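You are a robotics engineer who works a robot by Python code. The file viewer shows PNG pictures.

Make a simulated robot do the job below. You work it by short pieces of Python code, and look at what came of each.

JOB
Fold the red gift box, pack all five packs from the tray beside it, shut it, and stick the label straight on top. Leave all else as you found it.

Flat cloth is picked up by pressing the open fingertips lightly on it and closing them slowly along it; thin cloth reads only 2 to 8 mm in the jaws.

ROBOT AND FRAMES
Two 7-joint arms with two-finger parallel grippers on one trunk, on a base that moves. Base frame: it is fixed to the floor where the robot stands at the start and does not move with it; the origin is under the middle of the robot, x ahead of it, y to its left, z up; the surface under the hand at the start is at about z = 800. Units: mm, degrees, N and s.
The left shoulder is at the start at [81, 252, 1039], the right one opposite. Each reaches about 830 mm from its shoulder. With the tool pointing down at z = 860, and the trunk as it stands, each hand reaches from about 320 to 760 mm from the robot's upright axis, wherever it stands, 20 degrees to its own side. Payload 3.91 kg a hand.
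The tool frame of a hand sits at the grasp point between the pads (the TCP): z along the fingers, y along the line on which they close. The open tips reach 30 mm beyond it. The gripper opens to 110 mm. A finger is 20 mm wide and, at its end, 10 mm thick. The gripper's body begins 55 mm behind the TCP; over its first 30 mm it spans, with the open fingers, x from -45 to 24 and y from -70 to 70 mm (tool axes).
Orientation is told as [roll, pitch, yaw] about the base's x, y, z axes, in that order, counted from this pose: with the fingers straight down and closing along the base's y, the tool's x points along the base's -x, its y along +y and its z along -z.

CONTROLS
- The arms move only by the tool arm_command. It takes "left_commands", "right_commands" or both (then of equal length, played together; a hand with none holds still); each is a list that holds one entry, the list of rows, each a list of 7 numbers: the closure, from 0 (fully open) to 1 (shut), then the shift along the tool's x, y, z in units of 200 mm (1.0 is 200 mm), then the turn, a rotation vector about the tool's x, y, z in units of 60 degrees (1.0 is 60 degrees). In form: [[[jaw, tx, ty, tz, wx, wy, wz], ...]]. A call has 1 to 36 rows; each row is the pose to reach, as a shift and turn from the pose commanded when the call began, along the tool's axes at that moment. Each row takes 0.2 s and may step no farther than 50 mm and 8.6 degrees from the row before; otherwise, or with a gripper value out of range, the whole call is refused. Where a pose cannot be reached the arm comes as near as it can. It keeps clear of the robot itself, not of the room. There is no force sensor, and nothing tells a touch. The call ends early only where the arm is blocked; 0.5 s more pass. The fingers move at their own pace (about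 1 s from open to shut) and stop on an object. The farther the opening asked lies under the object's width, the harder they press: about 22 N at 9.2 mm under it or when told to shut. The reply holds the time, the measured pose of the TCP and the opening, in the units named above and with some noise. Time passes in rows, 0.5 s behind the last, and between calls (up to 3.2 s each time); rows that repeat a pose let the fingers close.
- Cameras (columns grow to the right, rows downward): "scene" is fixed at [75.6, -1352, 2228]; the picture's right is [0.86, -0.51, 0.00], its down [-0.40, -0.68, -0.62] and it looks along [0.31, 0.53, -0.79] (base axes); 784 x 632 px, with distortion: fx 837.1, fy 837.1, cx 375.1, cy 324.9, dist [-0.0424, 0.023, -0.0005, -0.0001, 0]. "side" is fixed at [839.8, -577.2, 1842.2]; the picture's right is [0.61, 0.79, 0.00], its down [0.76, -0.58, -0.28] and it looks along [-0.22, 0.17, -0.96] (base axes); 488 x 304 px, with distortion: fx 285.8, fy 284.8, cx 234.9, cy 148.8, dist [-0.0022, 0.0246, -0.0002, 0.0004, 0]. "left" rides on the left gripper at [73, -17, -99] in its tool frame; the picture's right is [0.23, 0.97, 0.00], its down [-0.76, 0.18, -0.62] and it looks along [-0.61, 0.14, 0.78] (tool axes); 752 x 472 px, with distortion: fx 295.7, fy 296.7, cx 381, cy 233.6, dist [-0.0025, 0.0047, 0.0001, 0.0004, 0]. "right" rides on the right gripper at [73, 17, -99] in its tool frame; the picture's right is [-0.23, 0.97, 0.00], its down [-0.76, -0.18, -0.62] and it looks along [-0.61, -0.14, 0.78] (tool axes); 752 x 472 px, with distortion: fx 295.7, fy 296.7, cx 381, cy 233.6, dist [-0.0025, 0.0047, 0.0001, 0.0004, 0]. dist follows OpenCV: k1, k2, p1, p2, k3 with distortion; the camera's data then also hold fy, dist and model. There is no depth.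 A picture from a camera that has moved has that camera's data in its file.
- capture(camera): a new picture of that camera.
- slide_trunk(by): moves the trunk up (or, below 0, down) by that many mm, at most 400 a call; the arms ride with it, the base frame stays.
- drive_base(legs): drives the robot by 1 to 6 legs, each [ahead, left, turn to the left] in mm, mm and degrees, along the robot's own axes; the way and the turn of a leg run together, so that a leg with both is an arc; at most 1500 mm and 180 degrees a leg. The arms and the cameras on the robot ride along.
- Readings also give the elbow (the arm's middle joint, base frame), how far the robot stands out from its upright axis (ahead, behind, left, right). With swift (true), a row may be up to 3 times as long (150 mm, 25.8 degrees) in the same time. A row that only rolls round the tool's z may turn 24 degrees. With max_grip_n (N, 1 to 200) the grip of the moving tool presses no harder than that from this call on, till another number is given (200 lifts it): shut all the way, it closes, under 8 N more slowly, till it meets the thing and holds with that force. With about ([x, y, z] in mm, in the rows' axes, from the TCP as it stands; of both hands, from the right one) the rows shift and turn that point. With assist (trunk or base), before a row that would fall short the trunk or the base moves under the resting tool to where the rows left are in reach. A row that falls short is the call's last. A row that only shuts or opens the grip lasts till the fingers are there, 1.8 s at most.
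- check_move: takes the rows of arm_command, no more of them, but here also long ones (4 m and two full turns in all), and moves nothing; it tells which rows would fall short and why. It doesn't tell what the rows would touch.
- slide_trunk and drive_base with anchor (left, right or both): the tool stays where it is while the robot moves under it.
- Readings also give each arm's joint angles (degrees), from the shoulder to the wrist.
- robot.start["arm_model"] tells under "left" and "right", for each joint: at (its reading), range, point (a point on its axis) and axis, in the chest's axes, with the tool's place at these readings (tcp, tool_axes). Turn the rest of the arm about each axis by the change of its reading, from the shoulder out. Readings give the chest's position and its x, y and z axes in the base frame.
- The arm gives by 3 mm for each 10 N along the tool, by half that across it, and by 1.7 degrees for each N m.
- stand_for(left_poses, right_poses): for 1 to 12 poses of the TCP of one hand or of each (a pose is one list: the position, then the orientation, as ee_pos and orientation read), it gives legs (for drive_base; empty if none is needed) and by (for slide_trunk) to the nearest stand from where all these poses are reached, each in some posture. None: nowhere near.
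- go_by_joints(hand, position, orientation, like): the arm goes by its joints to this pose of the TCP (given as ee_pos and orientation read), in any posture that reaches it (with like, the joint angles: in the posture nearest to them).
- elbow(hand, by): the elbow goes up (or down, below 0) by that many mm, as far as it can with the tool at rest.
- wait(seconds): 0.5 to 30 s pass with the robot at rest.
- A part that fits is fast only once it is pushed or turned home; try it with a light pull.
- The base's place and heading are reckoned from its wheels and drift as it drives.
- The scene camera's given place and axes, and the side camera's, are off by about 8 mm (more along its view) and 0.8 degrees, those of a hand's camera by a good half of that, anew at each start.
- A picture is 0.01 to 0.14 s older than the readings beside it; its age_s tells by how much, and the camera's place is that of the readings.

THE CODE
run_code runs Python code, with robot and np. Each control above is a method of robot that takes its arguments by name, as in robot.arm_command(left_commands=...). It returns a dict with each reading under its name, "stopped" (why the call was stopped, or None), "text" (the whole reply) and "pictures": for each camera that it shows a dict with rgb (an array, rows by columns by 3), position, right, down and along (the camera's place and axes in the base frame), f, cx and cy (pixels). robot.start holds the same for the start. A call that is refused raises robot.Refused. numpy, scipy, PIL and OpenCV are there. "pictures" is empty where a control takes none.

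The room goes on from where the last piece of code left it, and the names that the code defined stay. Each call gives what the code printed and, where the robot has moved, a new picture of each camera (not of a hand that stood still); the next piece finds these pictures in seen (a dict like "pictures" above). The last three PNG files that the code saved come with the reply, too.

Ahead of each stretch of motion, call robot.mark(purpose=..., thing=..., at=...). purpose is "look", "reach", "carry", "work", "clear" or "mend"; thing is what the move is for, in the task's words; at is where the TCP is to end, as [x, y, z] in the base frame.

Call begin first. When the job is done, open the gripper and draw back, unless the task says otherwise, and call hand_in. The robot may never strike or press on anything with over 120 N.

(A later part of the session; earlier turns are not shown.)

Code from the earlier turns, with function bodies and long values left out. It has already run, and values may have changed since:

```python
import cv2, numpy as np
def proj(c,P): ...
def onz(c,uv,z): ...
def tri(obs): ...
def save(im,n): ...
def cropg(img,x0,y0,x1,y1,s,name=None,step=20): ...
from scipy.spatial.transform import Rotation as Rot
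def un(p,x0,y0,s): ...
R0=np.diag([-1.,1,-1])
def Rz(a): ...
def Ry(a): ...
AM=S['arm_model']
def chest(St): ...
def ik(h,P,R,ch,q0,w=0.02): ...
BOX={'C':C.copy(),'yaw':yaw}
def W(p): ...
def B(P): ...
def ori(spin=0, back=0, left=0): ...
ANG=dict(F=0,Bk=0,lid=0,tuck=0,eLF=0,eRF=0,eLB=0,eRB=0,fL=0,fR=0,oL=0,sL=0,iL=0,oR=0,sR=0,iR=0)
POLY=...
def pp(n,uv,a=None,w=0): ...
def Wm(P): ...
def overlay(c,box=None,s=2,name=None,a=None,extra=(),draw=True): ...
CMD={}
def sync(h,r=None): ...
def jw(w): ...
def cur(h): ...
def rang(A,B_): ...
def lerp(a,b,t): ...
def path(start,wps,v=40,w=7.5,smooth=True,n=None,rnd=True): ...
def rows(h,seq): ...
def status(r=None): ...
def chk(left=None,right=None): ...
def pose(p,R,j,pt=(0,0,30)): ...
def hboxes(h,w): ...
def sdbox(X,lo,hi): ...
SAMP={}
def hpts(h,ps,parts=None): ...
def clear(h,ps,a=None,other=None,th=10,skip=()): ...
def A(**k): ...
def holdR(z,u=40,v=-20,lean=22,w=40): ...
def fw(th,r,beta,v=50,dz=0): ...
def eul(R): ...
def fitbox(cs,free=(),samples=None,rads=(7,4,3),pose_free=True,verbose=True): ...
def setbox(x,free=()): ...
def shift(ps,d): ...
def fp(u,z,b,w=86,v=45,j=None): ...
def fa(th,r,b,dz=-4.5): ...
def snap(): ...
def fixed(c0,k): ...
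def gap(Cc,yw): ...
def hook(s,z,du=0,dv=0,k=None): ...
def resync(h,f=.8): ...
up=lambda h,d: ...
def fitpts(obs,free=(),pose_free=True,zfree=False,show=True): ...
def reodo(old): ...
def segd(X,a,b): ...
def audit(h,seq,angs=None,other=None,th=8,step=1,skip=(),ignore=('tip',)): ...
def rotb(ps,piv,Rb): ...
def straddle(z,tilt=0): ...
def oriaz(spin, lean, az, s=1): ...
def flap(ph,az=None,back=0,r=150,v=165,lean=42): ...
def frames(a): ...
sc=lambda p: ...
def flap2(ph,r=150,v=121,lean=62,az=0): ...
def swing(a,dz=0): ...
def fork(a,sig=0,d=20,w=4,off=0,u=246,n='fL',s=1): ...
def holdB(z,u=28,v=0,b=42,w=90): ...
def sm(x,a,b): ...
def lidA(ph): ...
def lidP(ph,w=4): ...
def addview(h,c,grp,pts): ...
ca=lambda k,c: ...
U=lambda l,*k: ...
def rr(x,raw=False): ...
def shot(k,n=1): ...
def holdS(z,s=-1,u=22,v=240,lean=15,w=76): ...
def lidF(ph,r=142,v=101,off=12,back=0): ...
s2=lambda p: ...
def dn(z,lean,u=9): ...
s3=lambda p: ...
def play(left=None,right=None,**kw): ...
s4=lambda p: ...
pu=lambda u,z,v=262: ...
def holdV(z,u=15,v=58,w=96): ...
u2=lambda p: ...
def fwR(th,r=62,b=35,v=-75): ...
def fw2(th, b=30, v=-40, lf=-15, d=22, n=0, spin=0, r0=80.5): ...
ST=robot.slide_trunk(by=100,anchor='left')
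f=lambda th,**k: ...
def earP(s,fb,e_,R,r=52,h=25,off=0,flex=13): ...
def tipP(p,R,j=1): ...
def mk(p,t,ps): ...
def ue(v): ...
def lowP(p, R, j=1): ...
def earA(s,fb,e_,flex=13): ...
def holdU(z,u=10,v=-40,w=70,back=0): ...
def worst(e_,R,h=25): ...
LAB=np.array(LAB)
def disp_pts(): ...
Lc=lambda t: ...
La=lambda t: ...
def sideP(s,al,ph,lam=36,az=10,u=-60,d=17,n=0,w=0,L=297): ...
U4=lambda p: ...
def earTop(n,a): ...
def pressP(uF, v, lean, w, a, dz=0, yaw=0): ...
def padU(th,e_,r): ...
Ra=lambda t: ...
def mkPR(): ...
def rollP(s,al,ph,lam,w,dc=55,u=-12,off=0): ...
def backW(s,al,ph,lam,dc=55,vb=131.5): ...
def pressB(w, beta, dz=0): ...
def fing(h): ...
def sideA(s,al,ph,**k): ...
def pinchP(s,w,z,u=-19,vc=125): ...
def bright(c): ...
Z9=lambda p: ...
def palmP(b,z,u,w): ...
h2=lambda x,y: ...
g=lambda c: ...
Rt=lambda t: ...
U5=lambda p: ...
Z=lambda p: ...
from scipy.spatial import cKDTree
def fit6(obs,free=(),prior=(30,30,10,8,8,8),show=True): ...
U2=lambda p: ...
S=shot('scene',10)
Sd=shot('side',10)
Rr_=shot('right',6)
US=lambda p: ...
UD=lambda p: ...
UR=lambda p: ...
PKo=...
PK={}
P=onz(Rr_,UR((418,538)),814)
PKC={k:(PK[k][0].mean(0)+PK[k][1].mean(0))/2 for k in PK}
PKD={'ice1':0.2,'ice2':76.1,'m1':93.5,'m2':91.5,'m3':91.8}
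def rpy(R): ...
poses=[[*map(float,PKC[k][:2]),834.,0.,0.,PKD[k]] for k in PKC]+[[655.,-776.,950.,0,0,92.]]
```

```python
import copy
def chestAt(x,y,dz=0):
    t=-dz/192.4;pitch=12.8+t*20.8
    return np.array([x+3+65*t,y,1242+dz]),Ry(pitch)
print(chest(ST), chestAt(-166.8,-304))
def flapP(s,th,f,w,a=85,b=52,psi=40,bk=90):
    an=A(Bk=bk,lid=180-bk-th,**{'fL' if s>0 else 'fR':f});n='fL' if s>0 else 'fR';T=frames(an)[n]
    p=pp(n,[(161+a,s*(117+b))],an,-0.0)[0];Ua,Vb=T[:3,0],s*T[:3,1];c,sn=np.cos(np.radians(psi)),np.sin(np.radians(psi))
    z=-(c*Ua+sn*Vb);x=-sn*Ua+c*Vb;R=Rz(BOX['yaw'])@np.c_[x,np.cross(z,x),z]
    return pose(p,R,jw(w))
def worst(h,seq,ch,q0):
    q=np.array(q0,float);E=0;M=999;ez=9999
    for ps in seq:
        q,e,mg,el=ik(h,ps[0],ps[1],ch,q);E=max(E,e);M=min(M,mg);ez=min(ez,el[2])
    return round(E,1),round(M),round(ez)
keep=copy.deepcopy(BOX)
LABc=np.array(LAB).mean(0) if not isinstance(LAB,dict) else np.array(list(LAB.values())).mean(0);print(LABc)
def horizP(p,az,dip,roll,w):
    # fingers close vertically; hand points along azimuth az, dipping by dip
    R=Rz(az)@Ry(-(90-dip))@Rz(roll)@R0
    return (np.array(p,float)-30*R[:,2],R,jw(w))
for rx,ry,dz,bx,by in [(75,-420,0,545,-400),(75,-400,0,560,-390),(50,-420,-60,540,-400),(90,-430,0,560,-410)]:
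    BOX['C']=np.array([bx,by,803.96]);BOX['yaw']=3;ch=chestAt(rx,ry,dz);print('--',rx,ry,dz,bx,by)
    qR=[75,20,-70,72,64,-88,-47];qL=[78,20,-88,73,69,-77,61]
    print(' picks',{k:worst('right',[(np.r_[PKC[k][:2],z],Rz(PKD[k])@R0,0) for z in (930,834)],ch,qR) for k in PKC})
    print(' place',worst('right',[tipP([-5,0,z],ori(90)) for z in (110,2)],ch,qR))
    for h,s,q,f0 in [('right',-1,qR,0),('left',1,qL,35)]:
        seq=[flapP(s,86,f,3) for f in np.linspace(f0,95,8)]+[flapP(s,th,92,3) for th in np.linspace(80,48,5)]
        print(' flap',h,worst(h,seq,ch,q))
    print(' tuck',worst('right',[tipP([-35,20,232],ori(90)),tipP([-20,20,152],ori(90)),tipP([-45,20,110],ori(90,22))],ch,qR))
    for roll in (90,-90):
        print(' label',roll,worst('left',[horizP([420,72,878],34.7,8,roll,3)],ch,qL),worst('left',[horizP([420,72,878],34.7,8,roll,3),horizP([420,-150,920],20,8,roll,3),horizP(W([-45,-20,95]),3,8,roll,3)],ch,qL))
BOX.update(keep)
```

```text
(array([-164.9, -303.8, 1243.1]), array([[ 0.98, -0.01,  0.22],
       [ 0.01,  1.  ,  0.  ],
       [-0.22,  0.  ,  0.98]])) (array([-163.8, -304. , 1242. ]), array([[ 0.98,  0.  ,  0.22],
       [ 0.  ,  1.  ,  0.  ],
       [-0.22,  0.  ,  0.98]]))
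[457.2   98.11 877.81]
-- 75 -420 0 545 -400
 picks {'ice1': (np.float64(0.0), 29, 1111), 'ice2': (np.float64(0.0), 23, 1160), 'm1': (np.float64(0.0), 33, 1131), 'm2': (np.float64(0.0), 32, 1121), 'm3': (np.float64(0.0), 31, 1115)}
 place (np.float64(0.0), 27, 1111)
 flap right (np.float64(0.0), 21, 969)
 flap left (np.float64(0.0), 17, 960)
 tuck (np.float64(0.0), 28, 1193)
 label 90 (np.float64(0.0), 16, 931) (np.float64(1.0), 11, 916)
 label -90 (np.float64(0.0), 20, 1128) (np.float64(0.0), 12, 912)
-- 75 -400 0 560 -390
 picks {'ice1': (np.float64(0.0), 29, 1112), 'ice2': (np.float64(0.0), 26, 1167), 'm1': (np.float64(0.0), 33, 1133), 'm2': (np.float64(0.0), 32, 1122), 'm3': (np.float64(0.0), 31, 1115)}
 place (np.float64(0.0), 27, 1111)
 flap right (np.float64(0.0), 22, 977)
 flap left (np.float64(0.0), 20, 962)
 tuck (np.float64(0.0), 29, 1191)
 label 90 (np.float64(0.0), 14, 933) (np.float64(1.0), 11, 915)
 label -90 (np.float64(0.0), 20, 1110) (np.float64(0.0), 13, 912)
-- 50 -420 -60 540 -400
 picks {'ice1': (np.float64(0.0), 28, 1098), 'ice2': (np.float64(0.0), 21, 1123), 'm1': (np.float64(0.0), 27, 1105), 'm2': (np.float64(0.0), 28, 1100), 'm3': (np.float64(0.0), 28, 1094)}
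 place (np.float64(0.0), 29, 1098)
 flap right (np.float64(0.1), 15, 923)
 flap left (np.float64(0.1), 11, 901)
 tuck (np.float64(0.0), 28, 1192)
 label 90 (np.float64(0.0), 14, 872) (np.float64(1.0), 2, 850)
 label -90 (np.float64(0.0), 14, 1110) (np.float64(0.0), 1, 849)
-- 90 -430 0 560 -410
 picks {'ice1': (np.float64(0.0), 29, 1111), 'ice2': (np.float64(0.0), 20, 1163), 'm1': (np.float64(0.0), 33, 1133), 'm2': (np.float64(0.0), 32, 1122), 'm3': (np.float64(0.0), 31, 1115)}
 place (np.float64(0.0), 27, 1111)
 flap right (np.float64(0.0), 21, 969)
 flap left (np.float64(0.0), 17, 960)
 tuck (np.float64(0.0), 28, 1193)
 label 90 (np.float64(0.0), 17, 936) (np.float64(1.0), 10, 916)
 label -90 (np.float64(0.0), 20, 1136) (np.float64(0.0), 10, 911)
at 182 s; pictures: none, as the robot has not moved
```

```python
DRV=np.array([242.,-96.,0])
resync('right',.6)
r0=cur('right')
def vert(p,az,w): return (np.array([p[0],p[1],p[2]+30.]),Rz(az)@R0,jw(w))   # p = fingertip centre, world
rT=vert(np.r_[PKC['ice2'][:2],925]-DRV,PKD['ice2'],80)
up1=shift(r0,[-8,0,60]);up2=shift(lerp(r0,(r0[0],rT[1],jw(40)),.1),[-22,-8,112])
sR=path(r0,[up1,up2,(np.array([235,-600,975.]),lerp(r0,rT,.6)[1],jw(70)),rT],v=46,w=8)
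l0=cur('left')
dB=np.array([560-DRV[0],-390-DRV[1],0])-np.r_[BOX['C'][:2],0];print(dB)
def carried(p,t,dz):
    Rr=Rz((0.5-BOX['yaw'])*t);return (BOX['C']+Rr@(p[0]-BOX['C'])+dB*t+[0,0,dz],Rr@p[1],p[2])
k0=next(i for i,p in enumerate(sR) if B(p[0]+30*p[1][:,2])[2]>98);print(k0,len(sR))
sL=[l0]*(k0+1)+[carried(l0,t,dz) for t,dz in [(0,8),(.2,15),(.55,17),(.88,17),(1,17)]]
audit('right',sR,None,sL,th=8,ignore=('xx',));chk(sL,sR)
```

```text
[-44.16  15.32   0.  ]
2 12
0 ik 0.0 38 elz 1068 {'zmin': 31.4, 'fore': 124}
1 ik 0.0 36 elz 1101 {'tip+:sR': 7.1, 'tip+:iR': 7.1, 'zmin': 74.6, 'fore': 164}
2 ik 0.0 36 elz 1139 {'zmin': 110.1, 'fore': 196}
3 ik 0.0 37 elz 1159 {'zmin': 121.1, 'fore': 228}
4 ik 0.0 32 elz 1170 {'zmin': 125.8, 'fore': 259}
5 ik 0.0 28 elz 1181 {'zmin': 130.3, 'fore': 289}
6 ik 0.0 25 elz 1191 {'zmin': 133.9, 'fore': 317}
7 ik 0.0 23 elz 1200 {'zmin': 134.5, 'fore': 344}
8 ik 0.0 22 elz 1208 {'zmin': 131.1, 'fore': 370}
9 ik 0.0 22 elz 1215 {'zmin': 126.7, 'fore': 395}
10 ik 0.0 23 elz 1223 {'zmin': 122.6, 'fore': 420}
11 ik 0.0 24 elz 1226 {'zmin': 121.0, 'fore': 430}
12 rows: every row is in reach
at 182 s; pictures: scene, side
```

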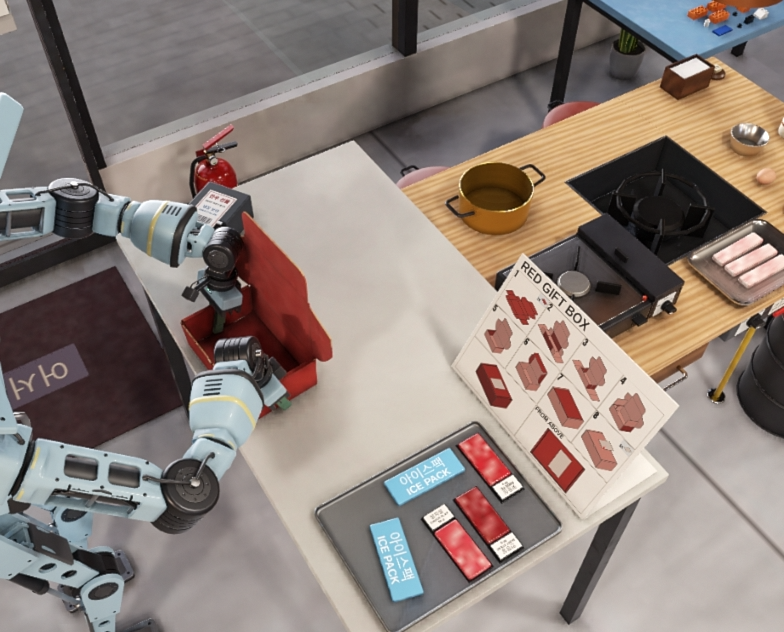

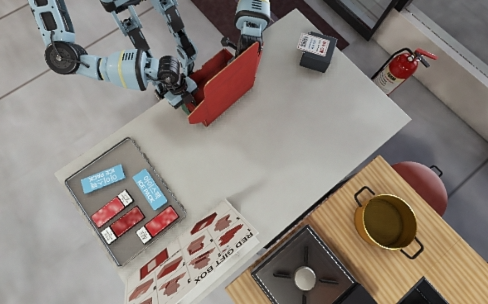

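```python
mk('reach','ice pack on the tray',sR[-1])
play(sL,sR)
cs={k:shot(k,3) for k in ['scene','side']}
BOXold=copy.deepcopy(BOX)
BOX['C']=BOX['C']+dB;BOX['yaw']=.5
overlay(bright(cs['scene']),(130,190,380,480),4,'sc.png');0
```

```text
["left joints allow a turn about the tool's z of: [220.0, -120.0]", "right joints allow a turn about the tool's z of: [210.0, -120.0]"]
left box [-36.1 146.5  41.1] err(box axes) [ 1.7  1.1 -3.9] rot [ 0.4  0.5 -0.1] w 9.5 q [ 77  20 -85  67  82 -90  47] elb [ 150   36 1102]
right box [-250.1 -415.7  152.6] err(box axes) [ 0.3 -1.   1.6] rot [ 0.4 -0.   0. ] w 79.4 q [ 62  88 -66 120  81 -76 -43] elb [-105 -887 1226]
t 184.6 stopped None
at 185 s; pictures: scene, right, left, side, sc.png
```

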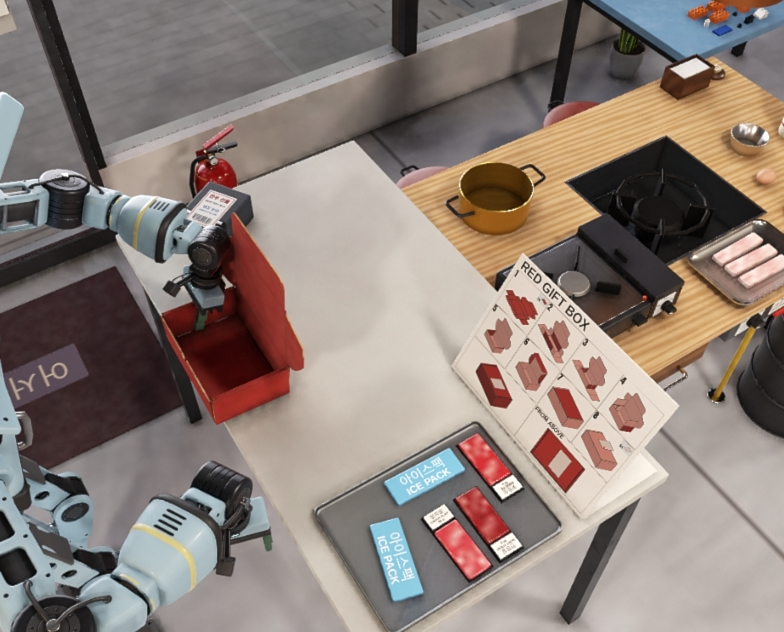

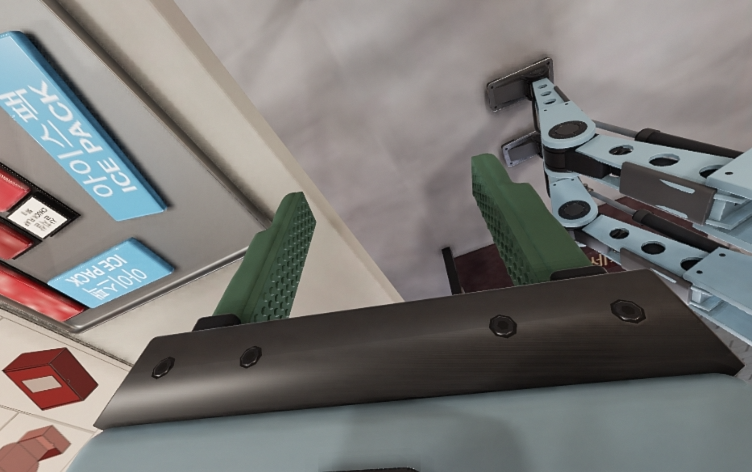

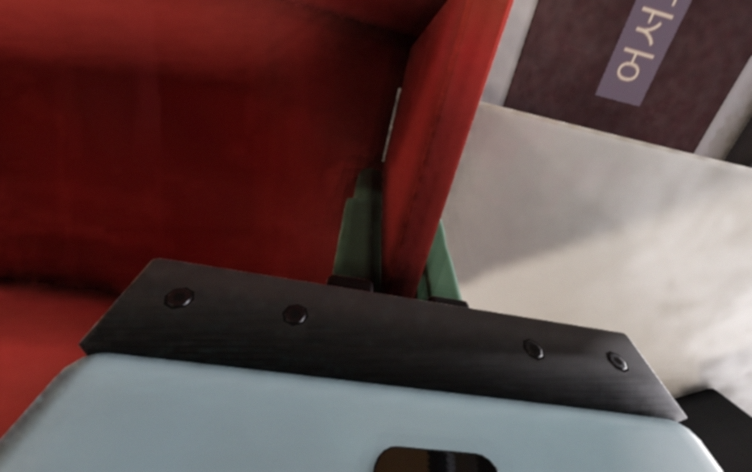

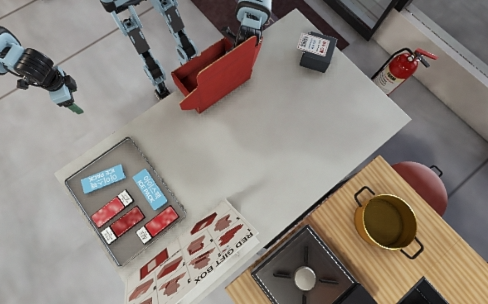

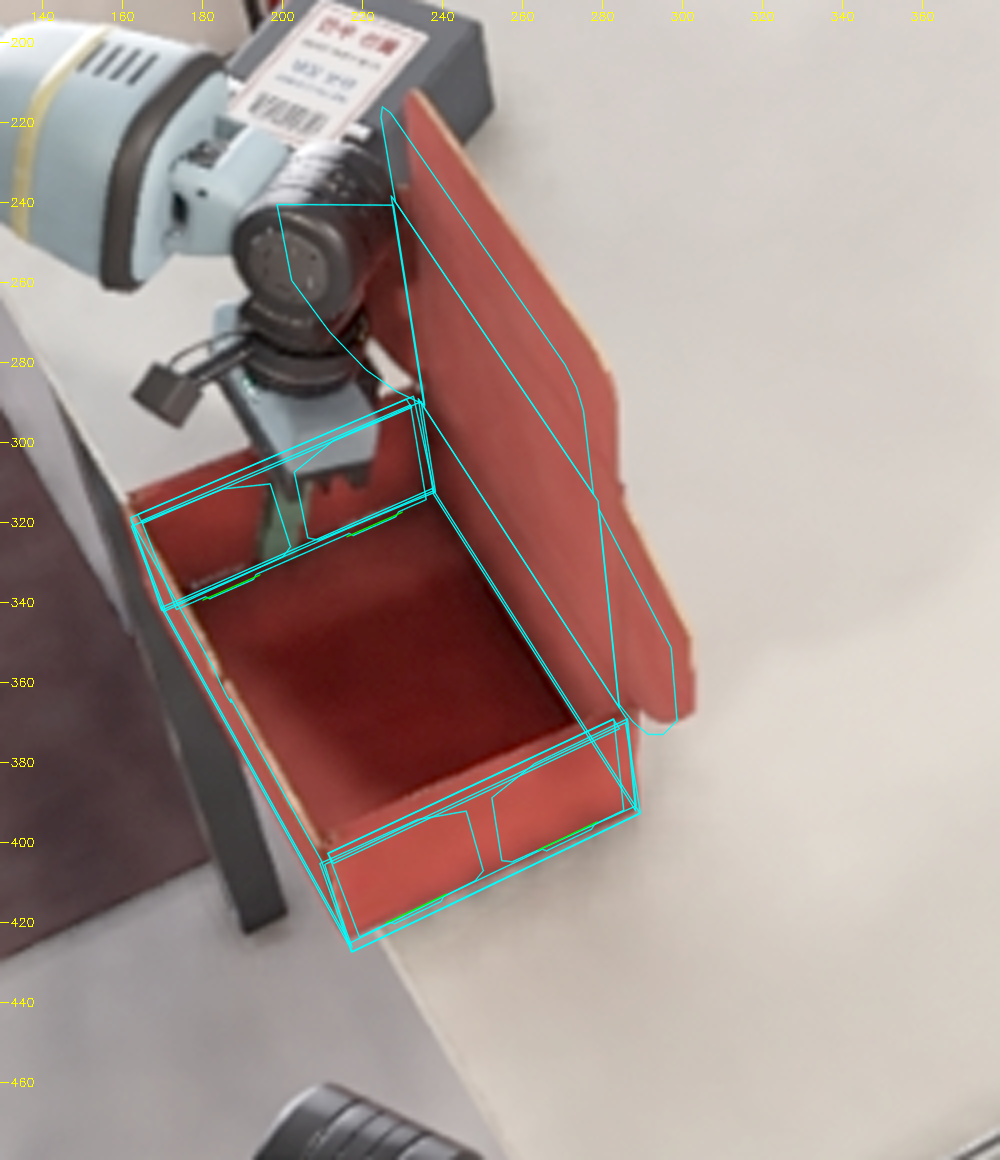

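```python
lE=(cur('left')[0]+DRV,cur('left')[1],0)
mk('carry','folded box, further onto the table beside the tray',lE)
STb=ST
ST=robot.drive_base(legs=[[241,-98,0]])
print(ST['text'])
sync('left');sync('right')
cs={k:shot(k,4) for k in ['scene','side','left','right']}
BOX['C']=BOX['C']+DRV
overlay(bright(cs['scene']),(230,170,480,440),4,'sc.png')
def packPoly(k,z=814):
    c=PKC[k];L_,W_=(150,56) if k.startswith('ice') else (144,50);R=Rz(PKD[k])
    return np.array([np.r_[c[:2],0]+R@[a*L_/2,b*W_/2,0]+[0,0,z] for a,b in [(1,1),(1,-1),(-1,-1),(-1,1),(1,1)]])
overlay(cs['right'],None,2,'r.png',extra=[packPoly(k) for k in PKC],draw=False);0
```

```text
time: 186.8
left_ee_pos: [550.2, -265.5, 845.4]
left_orientation: [0.4, 17.4, 0.9]
left_width: 9.5
left_joint angles: [77.2, 20.1, -84.6, 67.5, 81.9, -89.6, 47.6]
left_elbow: [387.6, -57.5, 1100.0]
right_ee_pos: [403.0, -846.9, 956.4]
right_orientation: [0.1, -0.3, 76.0]
right_width: 79.4
right_joint angles: [62.5, 88.5, -66.4, 120.2, 80.8, -76.1, -43.0]
right_elbow: [138.3, -987.2, 1225.3]
trunk travel left (down, up): [-492.0, 23.0]
robot x, y, heading: [74.1, -399.7, 0.4]
stands out: [595.0, 280.0, 410.0, 651.0]
chest position: [78.5, -402.3, 1242.8]
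chest axes: [[0.9755, 0.0069, -0.2201], [-0.007, 1.0, 0.0003], [0.2201, 0.0012, 0.9755]]
at 187 s; pictures: scene, right, left, side, sc.png, r.png
```

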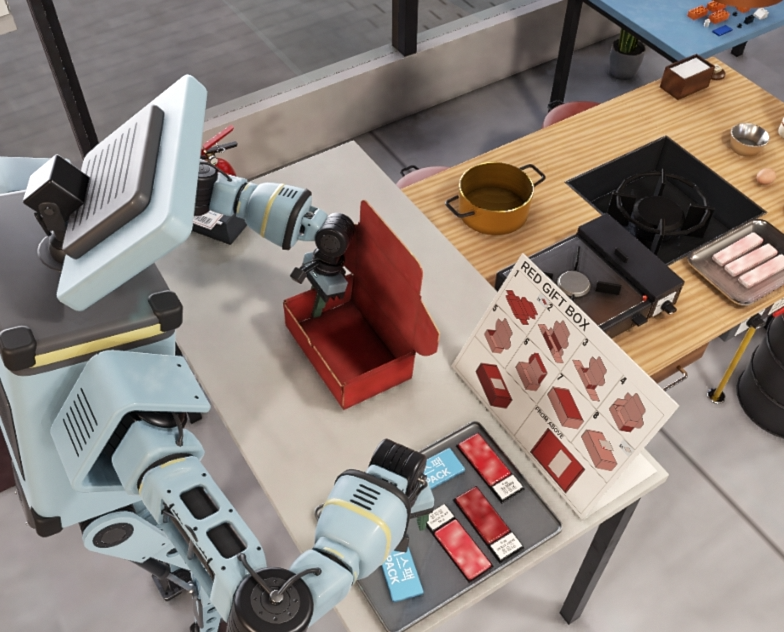

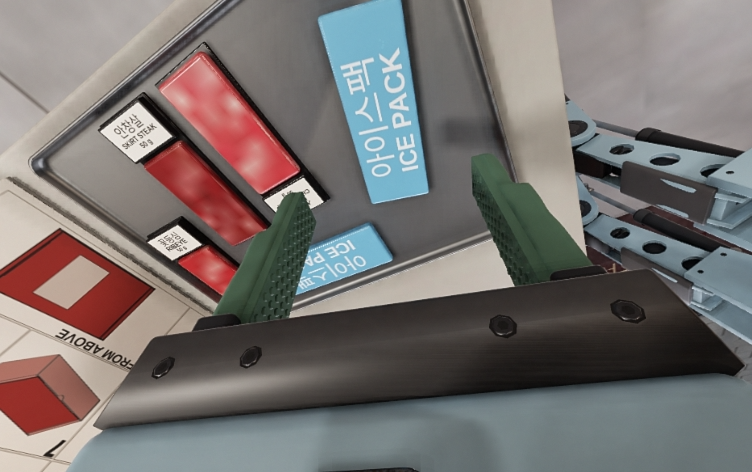

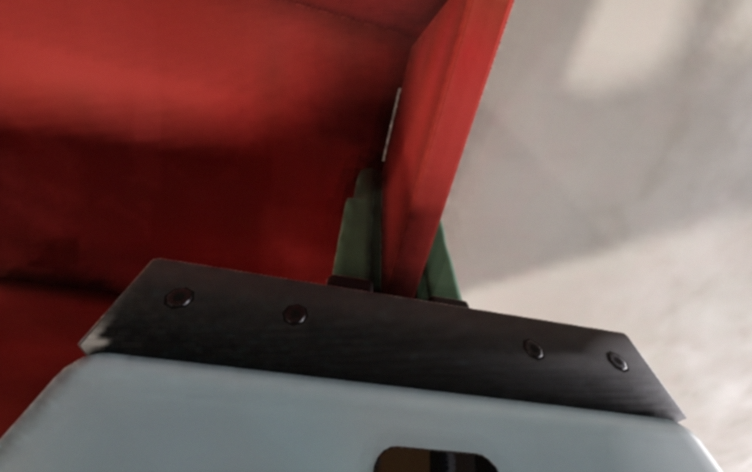

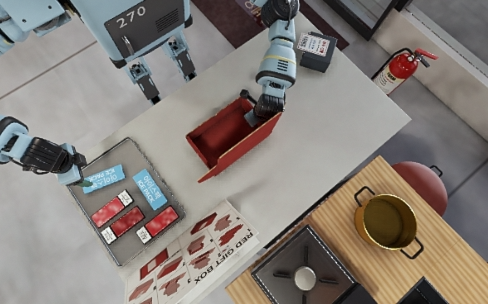

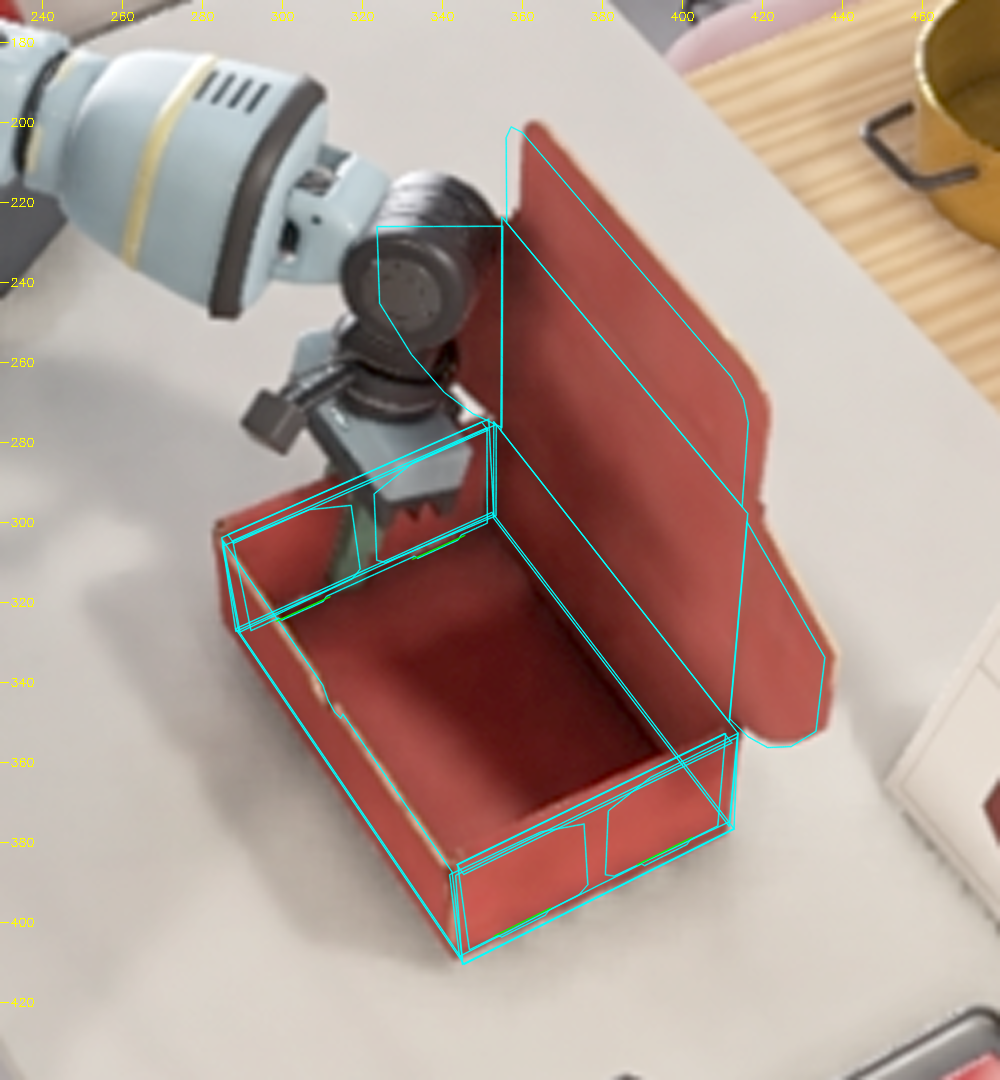

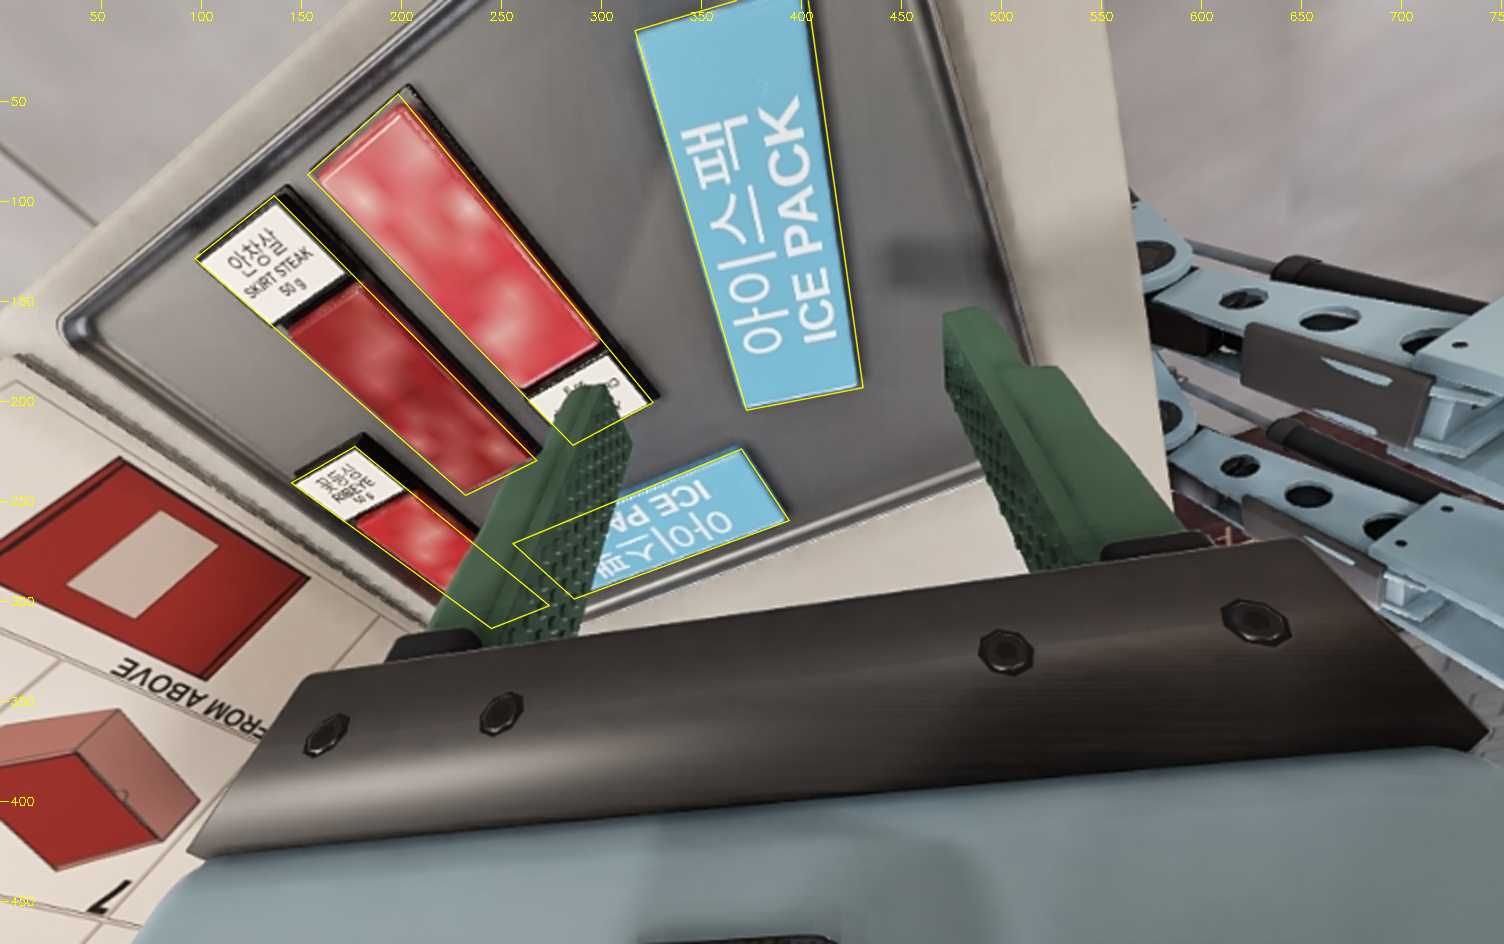

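```python
U2=lambda p:un(p,0,0,2)
Rr_=cs['right']
q=np.array([np.ravel(onz(Rr_,U2(p),813.5)) for p in [(636,30),(748,409),(860,386)]]);print(q.round(1),packPoly('ice2')[:4].round(1))
l0=cur('left');dn=shift(l0,[0,0,-12]);op=(dn[0],dn[1],jw(28))
u1=tipP([-24,125,48],ori(0,-6,0),jw(30));u2=tipP([-32,128,108],ori(0,3,0),jw(30))
pre=flapP(1,87,25,30);pre=(pre[0]-70*pre[1][:,2],pre[1],pre[2])
mid=(W([-12,205,205]),lerp(u2,pre,.5)[1],jw(30))
sL=[lerp(l0,dn,.6),dn,dn,op,op]+path(op,[u1,u2,mid,pre],v=42,w=8)
ANG.update(Bk=89,lid=2,fL=30,F=89)
audit('left',sL[4:],None,None,th=10,ignore=('xx',))
gp=vert([402.3,-845.5,804.5],76.1,78)
sR=path(cur('right'),[gp],v=34)
sR=[cur('right')]*0+sR
chk(sL,sR)
```

```text
[[ 410.8 -924.9  813.5]
 [ 446.3 -779.1  813.5]
 [ 393.8 -766.8  813.5]] [[ 392.8 -766.   814. ]
 [ 447.2 -779.4  814. ]
 [ 411.2 -925.   814. ]
 [ 356.8 -911.6  814. ]]
0 ik 0.0 31 elz 1116 {'tip-:base': -0.2, 'neck:lid': 7.1, 'wrist:lid': -23.8, 'wrist:tuck': -14.9, 'body:eLB': 0.4, 'lump:eLB': 0.5, 'body:fL': -1.5, 'lump:fL': -3.1, 'neck:fL': -9.1, 'wrist:fL': -34.1, 'body:oL': -3.4, 'lump:oL': -2.6, 'fin+:oL': 9.8, 'car+:oL': 9.8, 'body:sL': -3.3, 'lump:sL': -2.4, 'car+:sL': 9.8, 'body:iL': -3.3, 'lump:iL': -2.4, 'zmin': -2.3, 'fore': 3}
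1 ik 0.0 33 elz 1130 {'wrist:lid': 0.4, 'wrist:tuck': -7.0, 'body:fL': 9.0, 'lump:fL': 6.5, 'neck:fL': -1.6, 'wrist:fL': -16.5, 'zmin': 18.1, 'fore': 28}
2 ik 0.0 35 elz 1152 {'zmin': 56.6, 'fore': 72}
3 ik 0.0 35 elz 1175 {'zmin': 96.1, 'fore': 113}
4 ik 0.0 37 elz 1187 {'zmin': 118.6, 'fore': 142}
5 ik 0.0 34 elz 1194 {'zmin': 134.3, 'fore': 164}
6 ik 0.0 32 elz 1198 {'zmin': 147.9, 'fore': 185}
7 ik 0.0 31 elz 1201 {'zmin': 160.1, 'fore': 204}
8 ik 0.0 30 elz 1202 {'zmin': 170.9, 'fore': 219}
9 ik 0.0 31 elz 1201 {'zmin': 180.4, 'fore': 230}
10 ik 0.0 33 elz 1200 {'zmin': 189.3, 'fore': 238}
11 ik 0.0 35 elz 1198 {'zmin': 197.4, 'fore': 244}
12 ik 0.0 38 elz 1195 {'zmin': 204.4, 'fore': 248}
13 ik 0.0 39 elz 1192 {'zmin': 207.0, 'fore': 249}
18 rows: every row is in reach
at 187 s; pictures: scene, side
```

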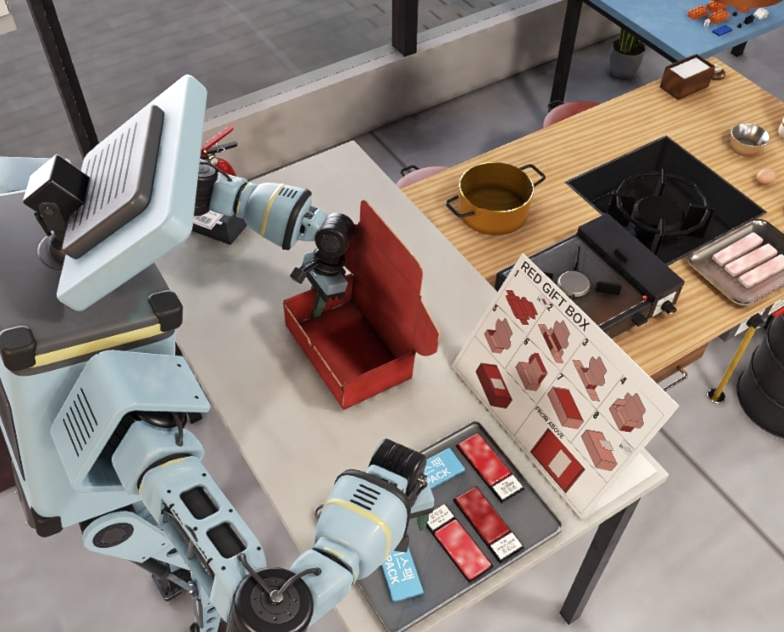

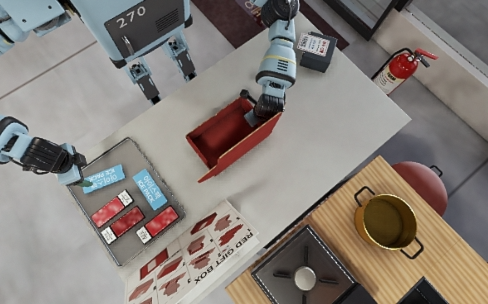

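```python
dn=shift(l0,[0,0,-10]);op=(dn[0],dn[1],jw(28))
sL=[lerp(l0,dn,.6),dn,op,op]+path(op,[u1,u2,mid,pre],v=42,w=8)
sR=path(cur('right'),[gp],v=30);gc=(gp[0],gp[1],jw(46))
sR=[cur('right')]*(len(sL)-len(sR)-4)+sR+[gp,gc,gc,gc]
mk('carry','folded box: set it down',dn)
play(sL[:4],None)
mk('reach','ice pack on the tray',gp)
play(sL[4:],sR[4:])
cs={k:shot(k,4) for k in ['scene','side','left','right']}
overlay(bright(cs['scene']),(230,170,480,440),5,'sc.png');overlay(bright(cs['left']),None,2,'l.png');print(ST['right_ee_pos'])
```

```text
["left joints allow a turn about the tool's z of: [210.0, -120.0]"]
left box [ -7.5 125.3  34.9] err(box axes) [1.2 0.7 3.5] rot [-0.2 -1.1  0.2] w 28.3 q [ 77  20 -85  67  81 -88  48] elb [ 386  -63 1100]
right box [-162.3 -457.   152.7] err(box axes) [-1.3 -1.5  0.3] rot [0. 0. 0.] w 79.4 q [ 62  88 -66 120  81 -76 -43] elb [ 139 -985 1226]
t 187.9 stopped None
["left joints allow a turn about the tool's z of: [140.0, -200.0]", "right joints allow a turn about the tool's z of: [210.0, -130.0]"]
left box [ 22.3 220.9 236.5] err(box axes) [-0.7 -1.  -0.7] rot [-0.3 -0.  -0. ] w 30.3 q [ 80  60 -70 105  95 -53 -28] elb [ 270  126 1175]
right box [-164.2 -456.5   31.3] err(box axes) [-2.5 -2.4  0.8] rot [-0.3 -0.  -0.1] w 55.3 q [ 52  80 -73 110  69 -63 -41] elb [ 164 -976 1176]
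t 191.6 stopped None
[399.8, -847.9, 835.3]
at 192 s; pictures: scene, right, left, side, sc.png, l.png
```

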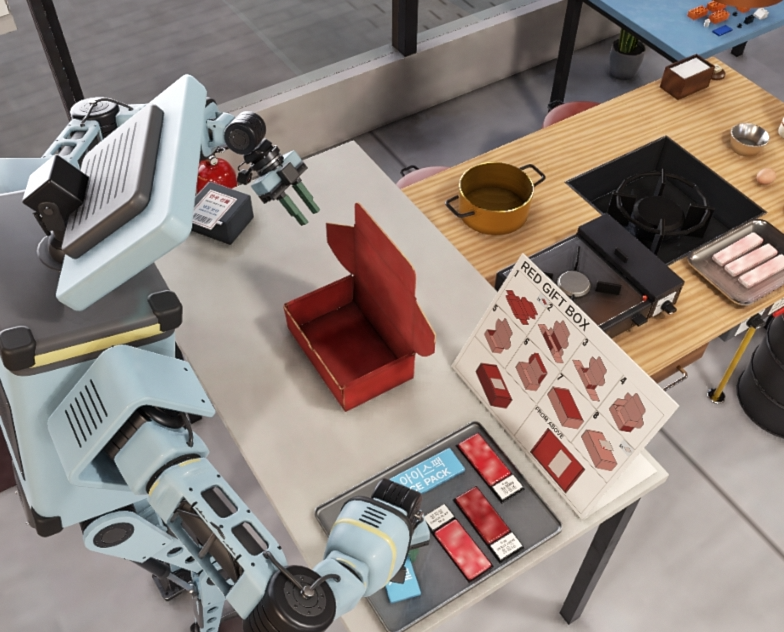

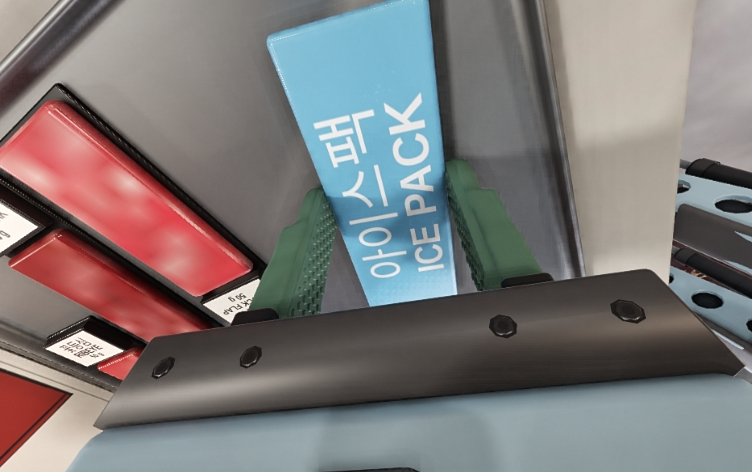

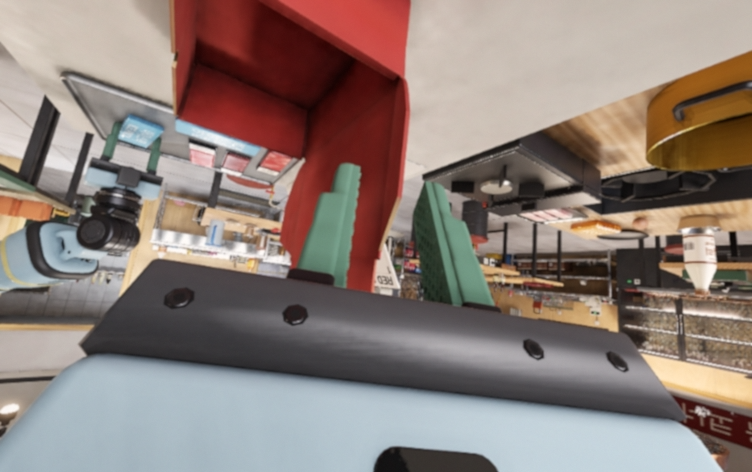

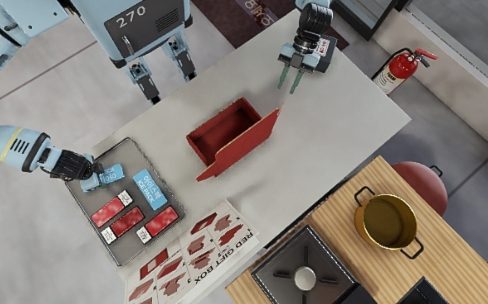

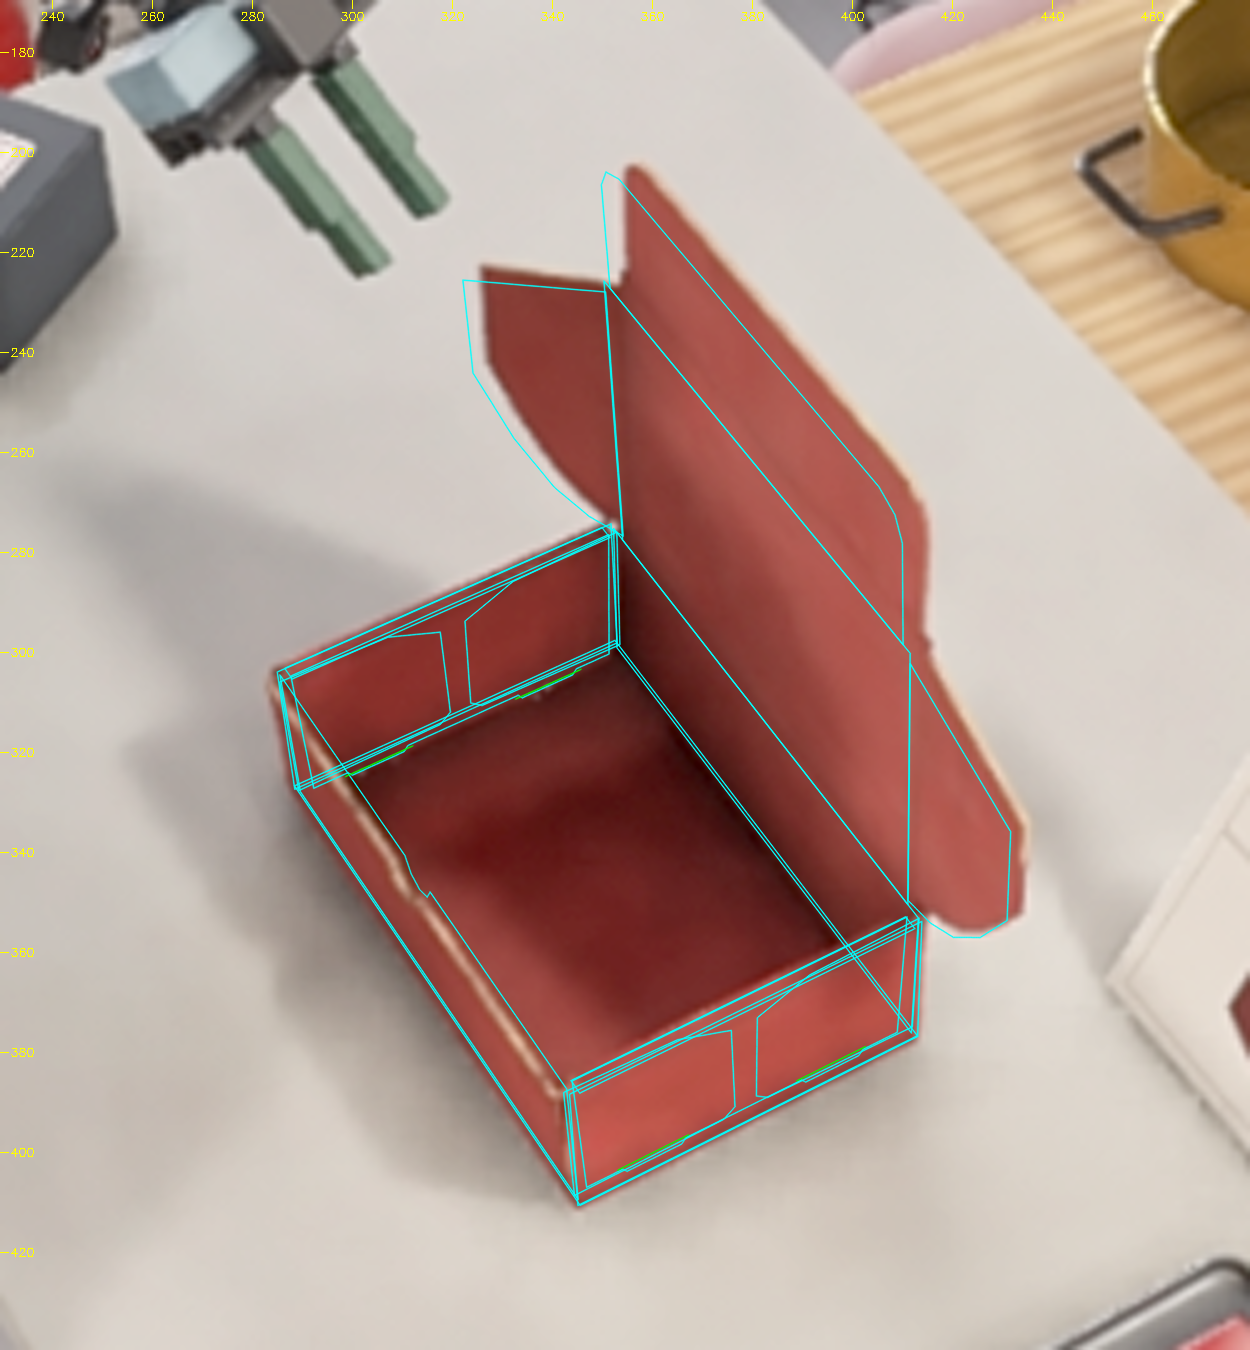

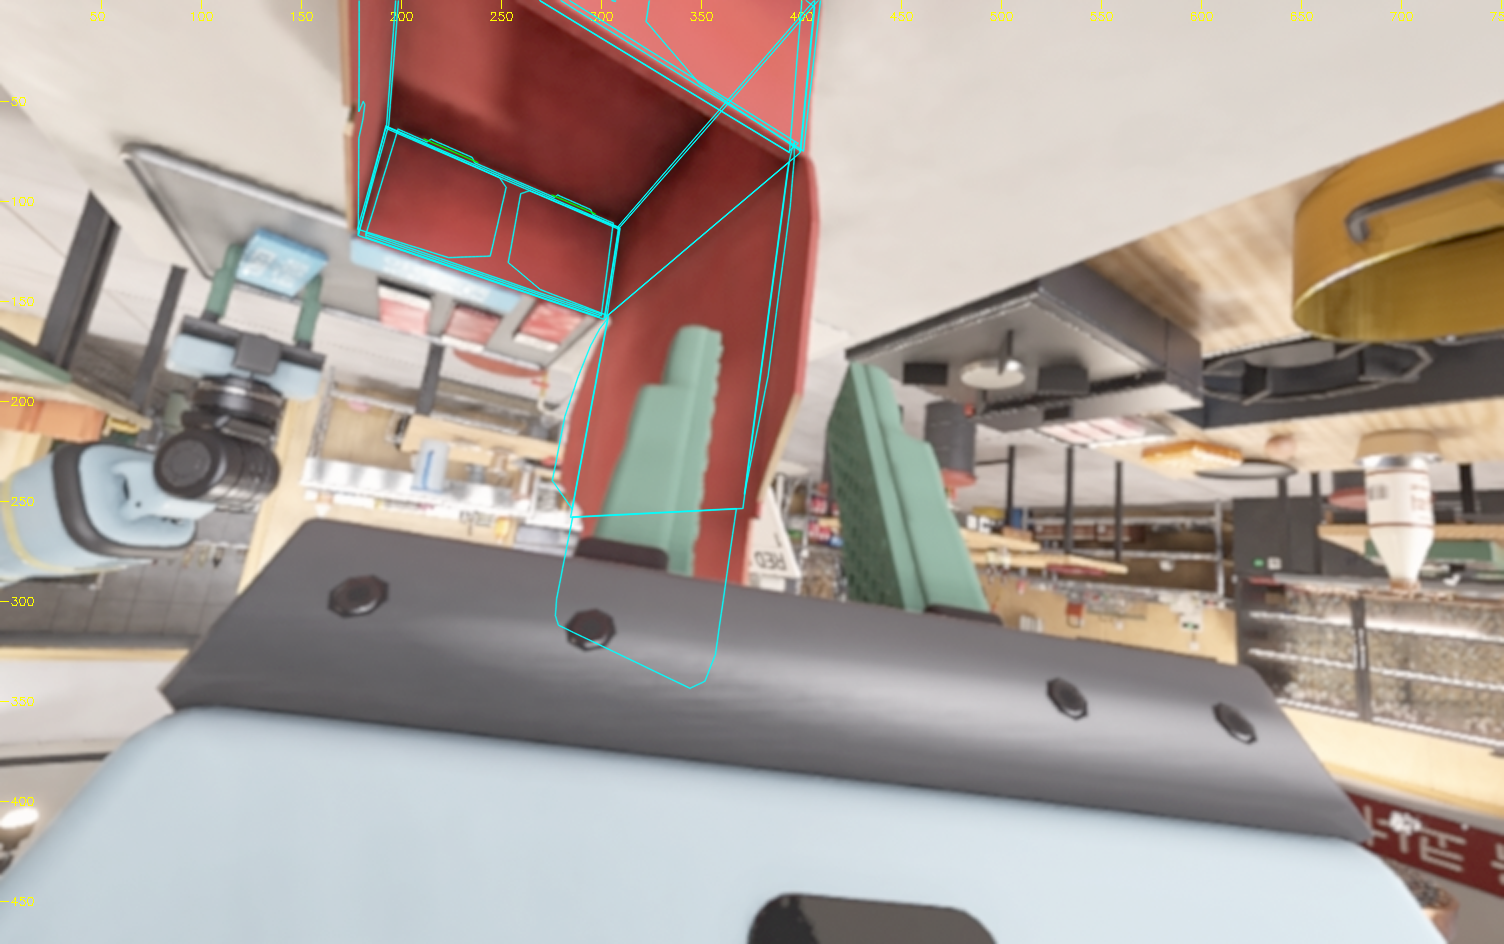

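```python
S,L=cs['scene'],cs['left']
V5=lambda p:un(p,230,170,5)
obs=[(S,'F',(-162,125,0),V5((271,683))),(S,'F',(-162,-125,0),V5((558,1095))),(S,'base',(-81.5,-130,-3),V5((580,1207))),(S,'base',(81.5,-130,-3),V5((919,1037))),(S,'fL',(288,188,0),V5((480,265))),(S,'fL',(314,117,0),V5((620,285))),(S,'fR',(288,-188,0),V5((1028,823))),(S,'fR',(232,-188,0),V5((1023,912))),(S,'lid',(320,-117,0),V5((930,640))),(S,'tuck',(389,107,0),V5((632,165))),
(L,'F',(-162,-125,0),U2((351,234))),(L,'base',(80,-120,0),U2((617,227))),(L,'Bk',(161,-125,0),U2((609,319))),(L,'oL',(82,208.5,-1.5),U2((806,153))),(L,'fL',(232,188,0),U2((802,396))),(L,'fL',(288,188,0),U2((757,516)))]
fr=('F','Bk','lid','fL');x=fitpts(obs,fr);setbox(x,fr);print(BOX)
TH=11.0
def placeSeq(n,z_grip,u=-3,v=0):
    r0=cur('right');j=r0[2];p0=r0[0]+30*r0[1][:,2];Rb=ori(90)
    zt=n*TH+(z_grip-803)+.3
    end=tipP([u,v,zt],Rb,j);ab=tipP([u-2,v-6,112],Rb,j)
    pm=tipP([min(u-4,B(p0)[0]*.35),-235,120],Rb,j)
    up=(r0[0]+[0,4,55],lerp(r0,pm,.1)[1],j)
    return path(r0,[up,pm,ab,end],v=46,w=8),end
def packclear(seq,L_=150,W_=56):
    out=[]
    for p in seq:
        X=np.array([[a*L_/2,b*W_/2,zz] for a in np.linspace(-1,1,13) for b in (-1,0,1) for zz in (32.5,21)])@p[1].T+p[0]
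        Y=Wm(np.concatenate([pp(n,SAMP[n],None,0) for n in POLY if n!='base']))
        out.append(round(float(cKDTree(Y).query(X)[0].min())))
    return out
resync('right',.6)
sR,end=placeSeq(0,805.3)
print(packclear(sR));audit('right',sR,None,cur('left'),th=12,step=2,ignore=('xx',));chk(None,sR)
```

```text
shift [ 0.6 -0.4  0. ] yaw 0.58 dz 0.0 {'F': 85.6, 'Bk': 87.0, 'lid': 1.9, 'fL': 30.4} res [ 1.1  0.3  2.1  1.9  2.3  1.5  0.5  1.   1.3  1.2  0.8  1.6  0.2  1.2
 59.2 44.2]
{'C': array([ 560.6 , -390.43,  803.96]), 'yaw': np.float64(0.5826465264468784)}
[261, 235, 194, 152, 113, 77, 48, 37, 36, 34, 33, 34, 43, 47, 48]
0 ik 0.0 31 elz 1188 {'zmin': 27.6, 'fore': 381}
2 ik 0.0 26 elz 1171 {'zmin': 73.7, 'fore': 338}
4 ik 0.0 28 elz 1167 {'zmin': 96.6, 'fore': 269}
6 ik 0.0 33 elz 1190 {'zmin': 116.2, 'fore': 208}
8 ik 0.0 33 elz 1191 {'zmin': 117.0, 'fore': 146}
10 ik 0.0 34 elz 1189 {'zmin': 114.0, 'fore': 89}
12 ik 0.0 30 elz 1158 {'zmin': 64.8, 'fore': 68}
14 ik 0.0 27 elz 1116 {'tip+:base': 3.6, 'tip-:base': 3.6, 'zmin': 2.6, 'fore': 70}
15 rows: every row is in reach
at 192 s; pictures: scene, side
```

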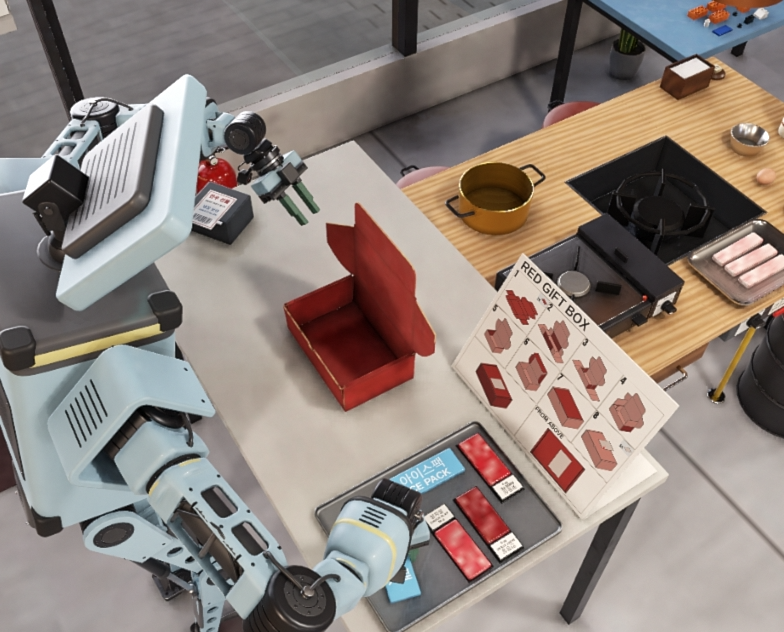

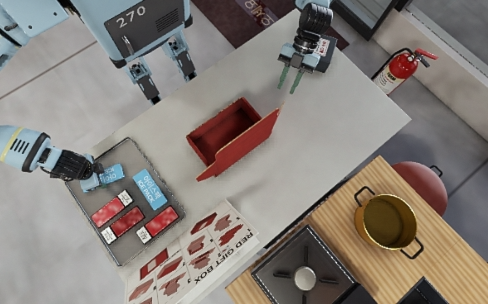

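```python
def doPlace(sR,end,thing,wopen=72):
    mk('carry',thing,end)
    pre=lerp(sR[-2],end,.75)
    play(None,sR[:-1]+[pre,end])
    w=ST['right_width'];print('tips',B(np.array(ST['right_ee_pos'])-[0,0,30]).round(1),'w',w)
    return w
doPlace(sR,end,'ice pack into the box')
cs={k:shot(k,3) for k in ['scene','side','left','right']}
overlay(bright(cs['left']),(130,0,450,220),4,'l.png',draw=False);overlay(bright(cs['right']),None,2,'r.png');0
```

```text
["right joints allow a turn about the tool's z of: [220.0, -140.0]"]
left box [ 21.9 221.  236.8] err(box axes) [-0.8 -1.3 -0.4] rot [-0.3 -0.1 -0.1] w 30.3 q [ 80  60 -70 105  95 -54 -28] elb [ 270  126 1175]
right box [-3.9  1.1 32.5] err(box axes) [-0.9  1.1 -0.1] rot [ 0.2 -0.1  0.1] w 55.3 q [ 72   4 -80  66  59 -84 -29] elb [ 386 -647 1072]
t 195.3 stopped None
tips [-3.9  1.1  2.5] w 55.3
at 195 s; pictures: scene, right, side, l.png, r.png
```

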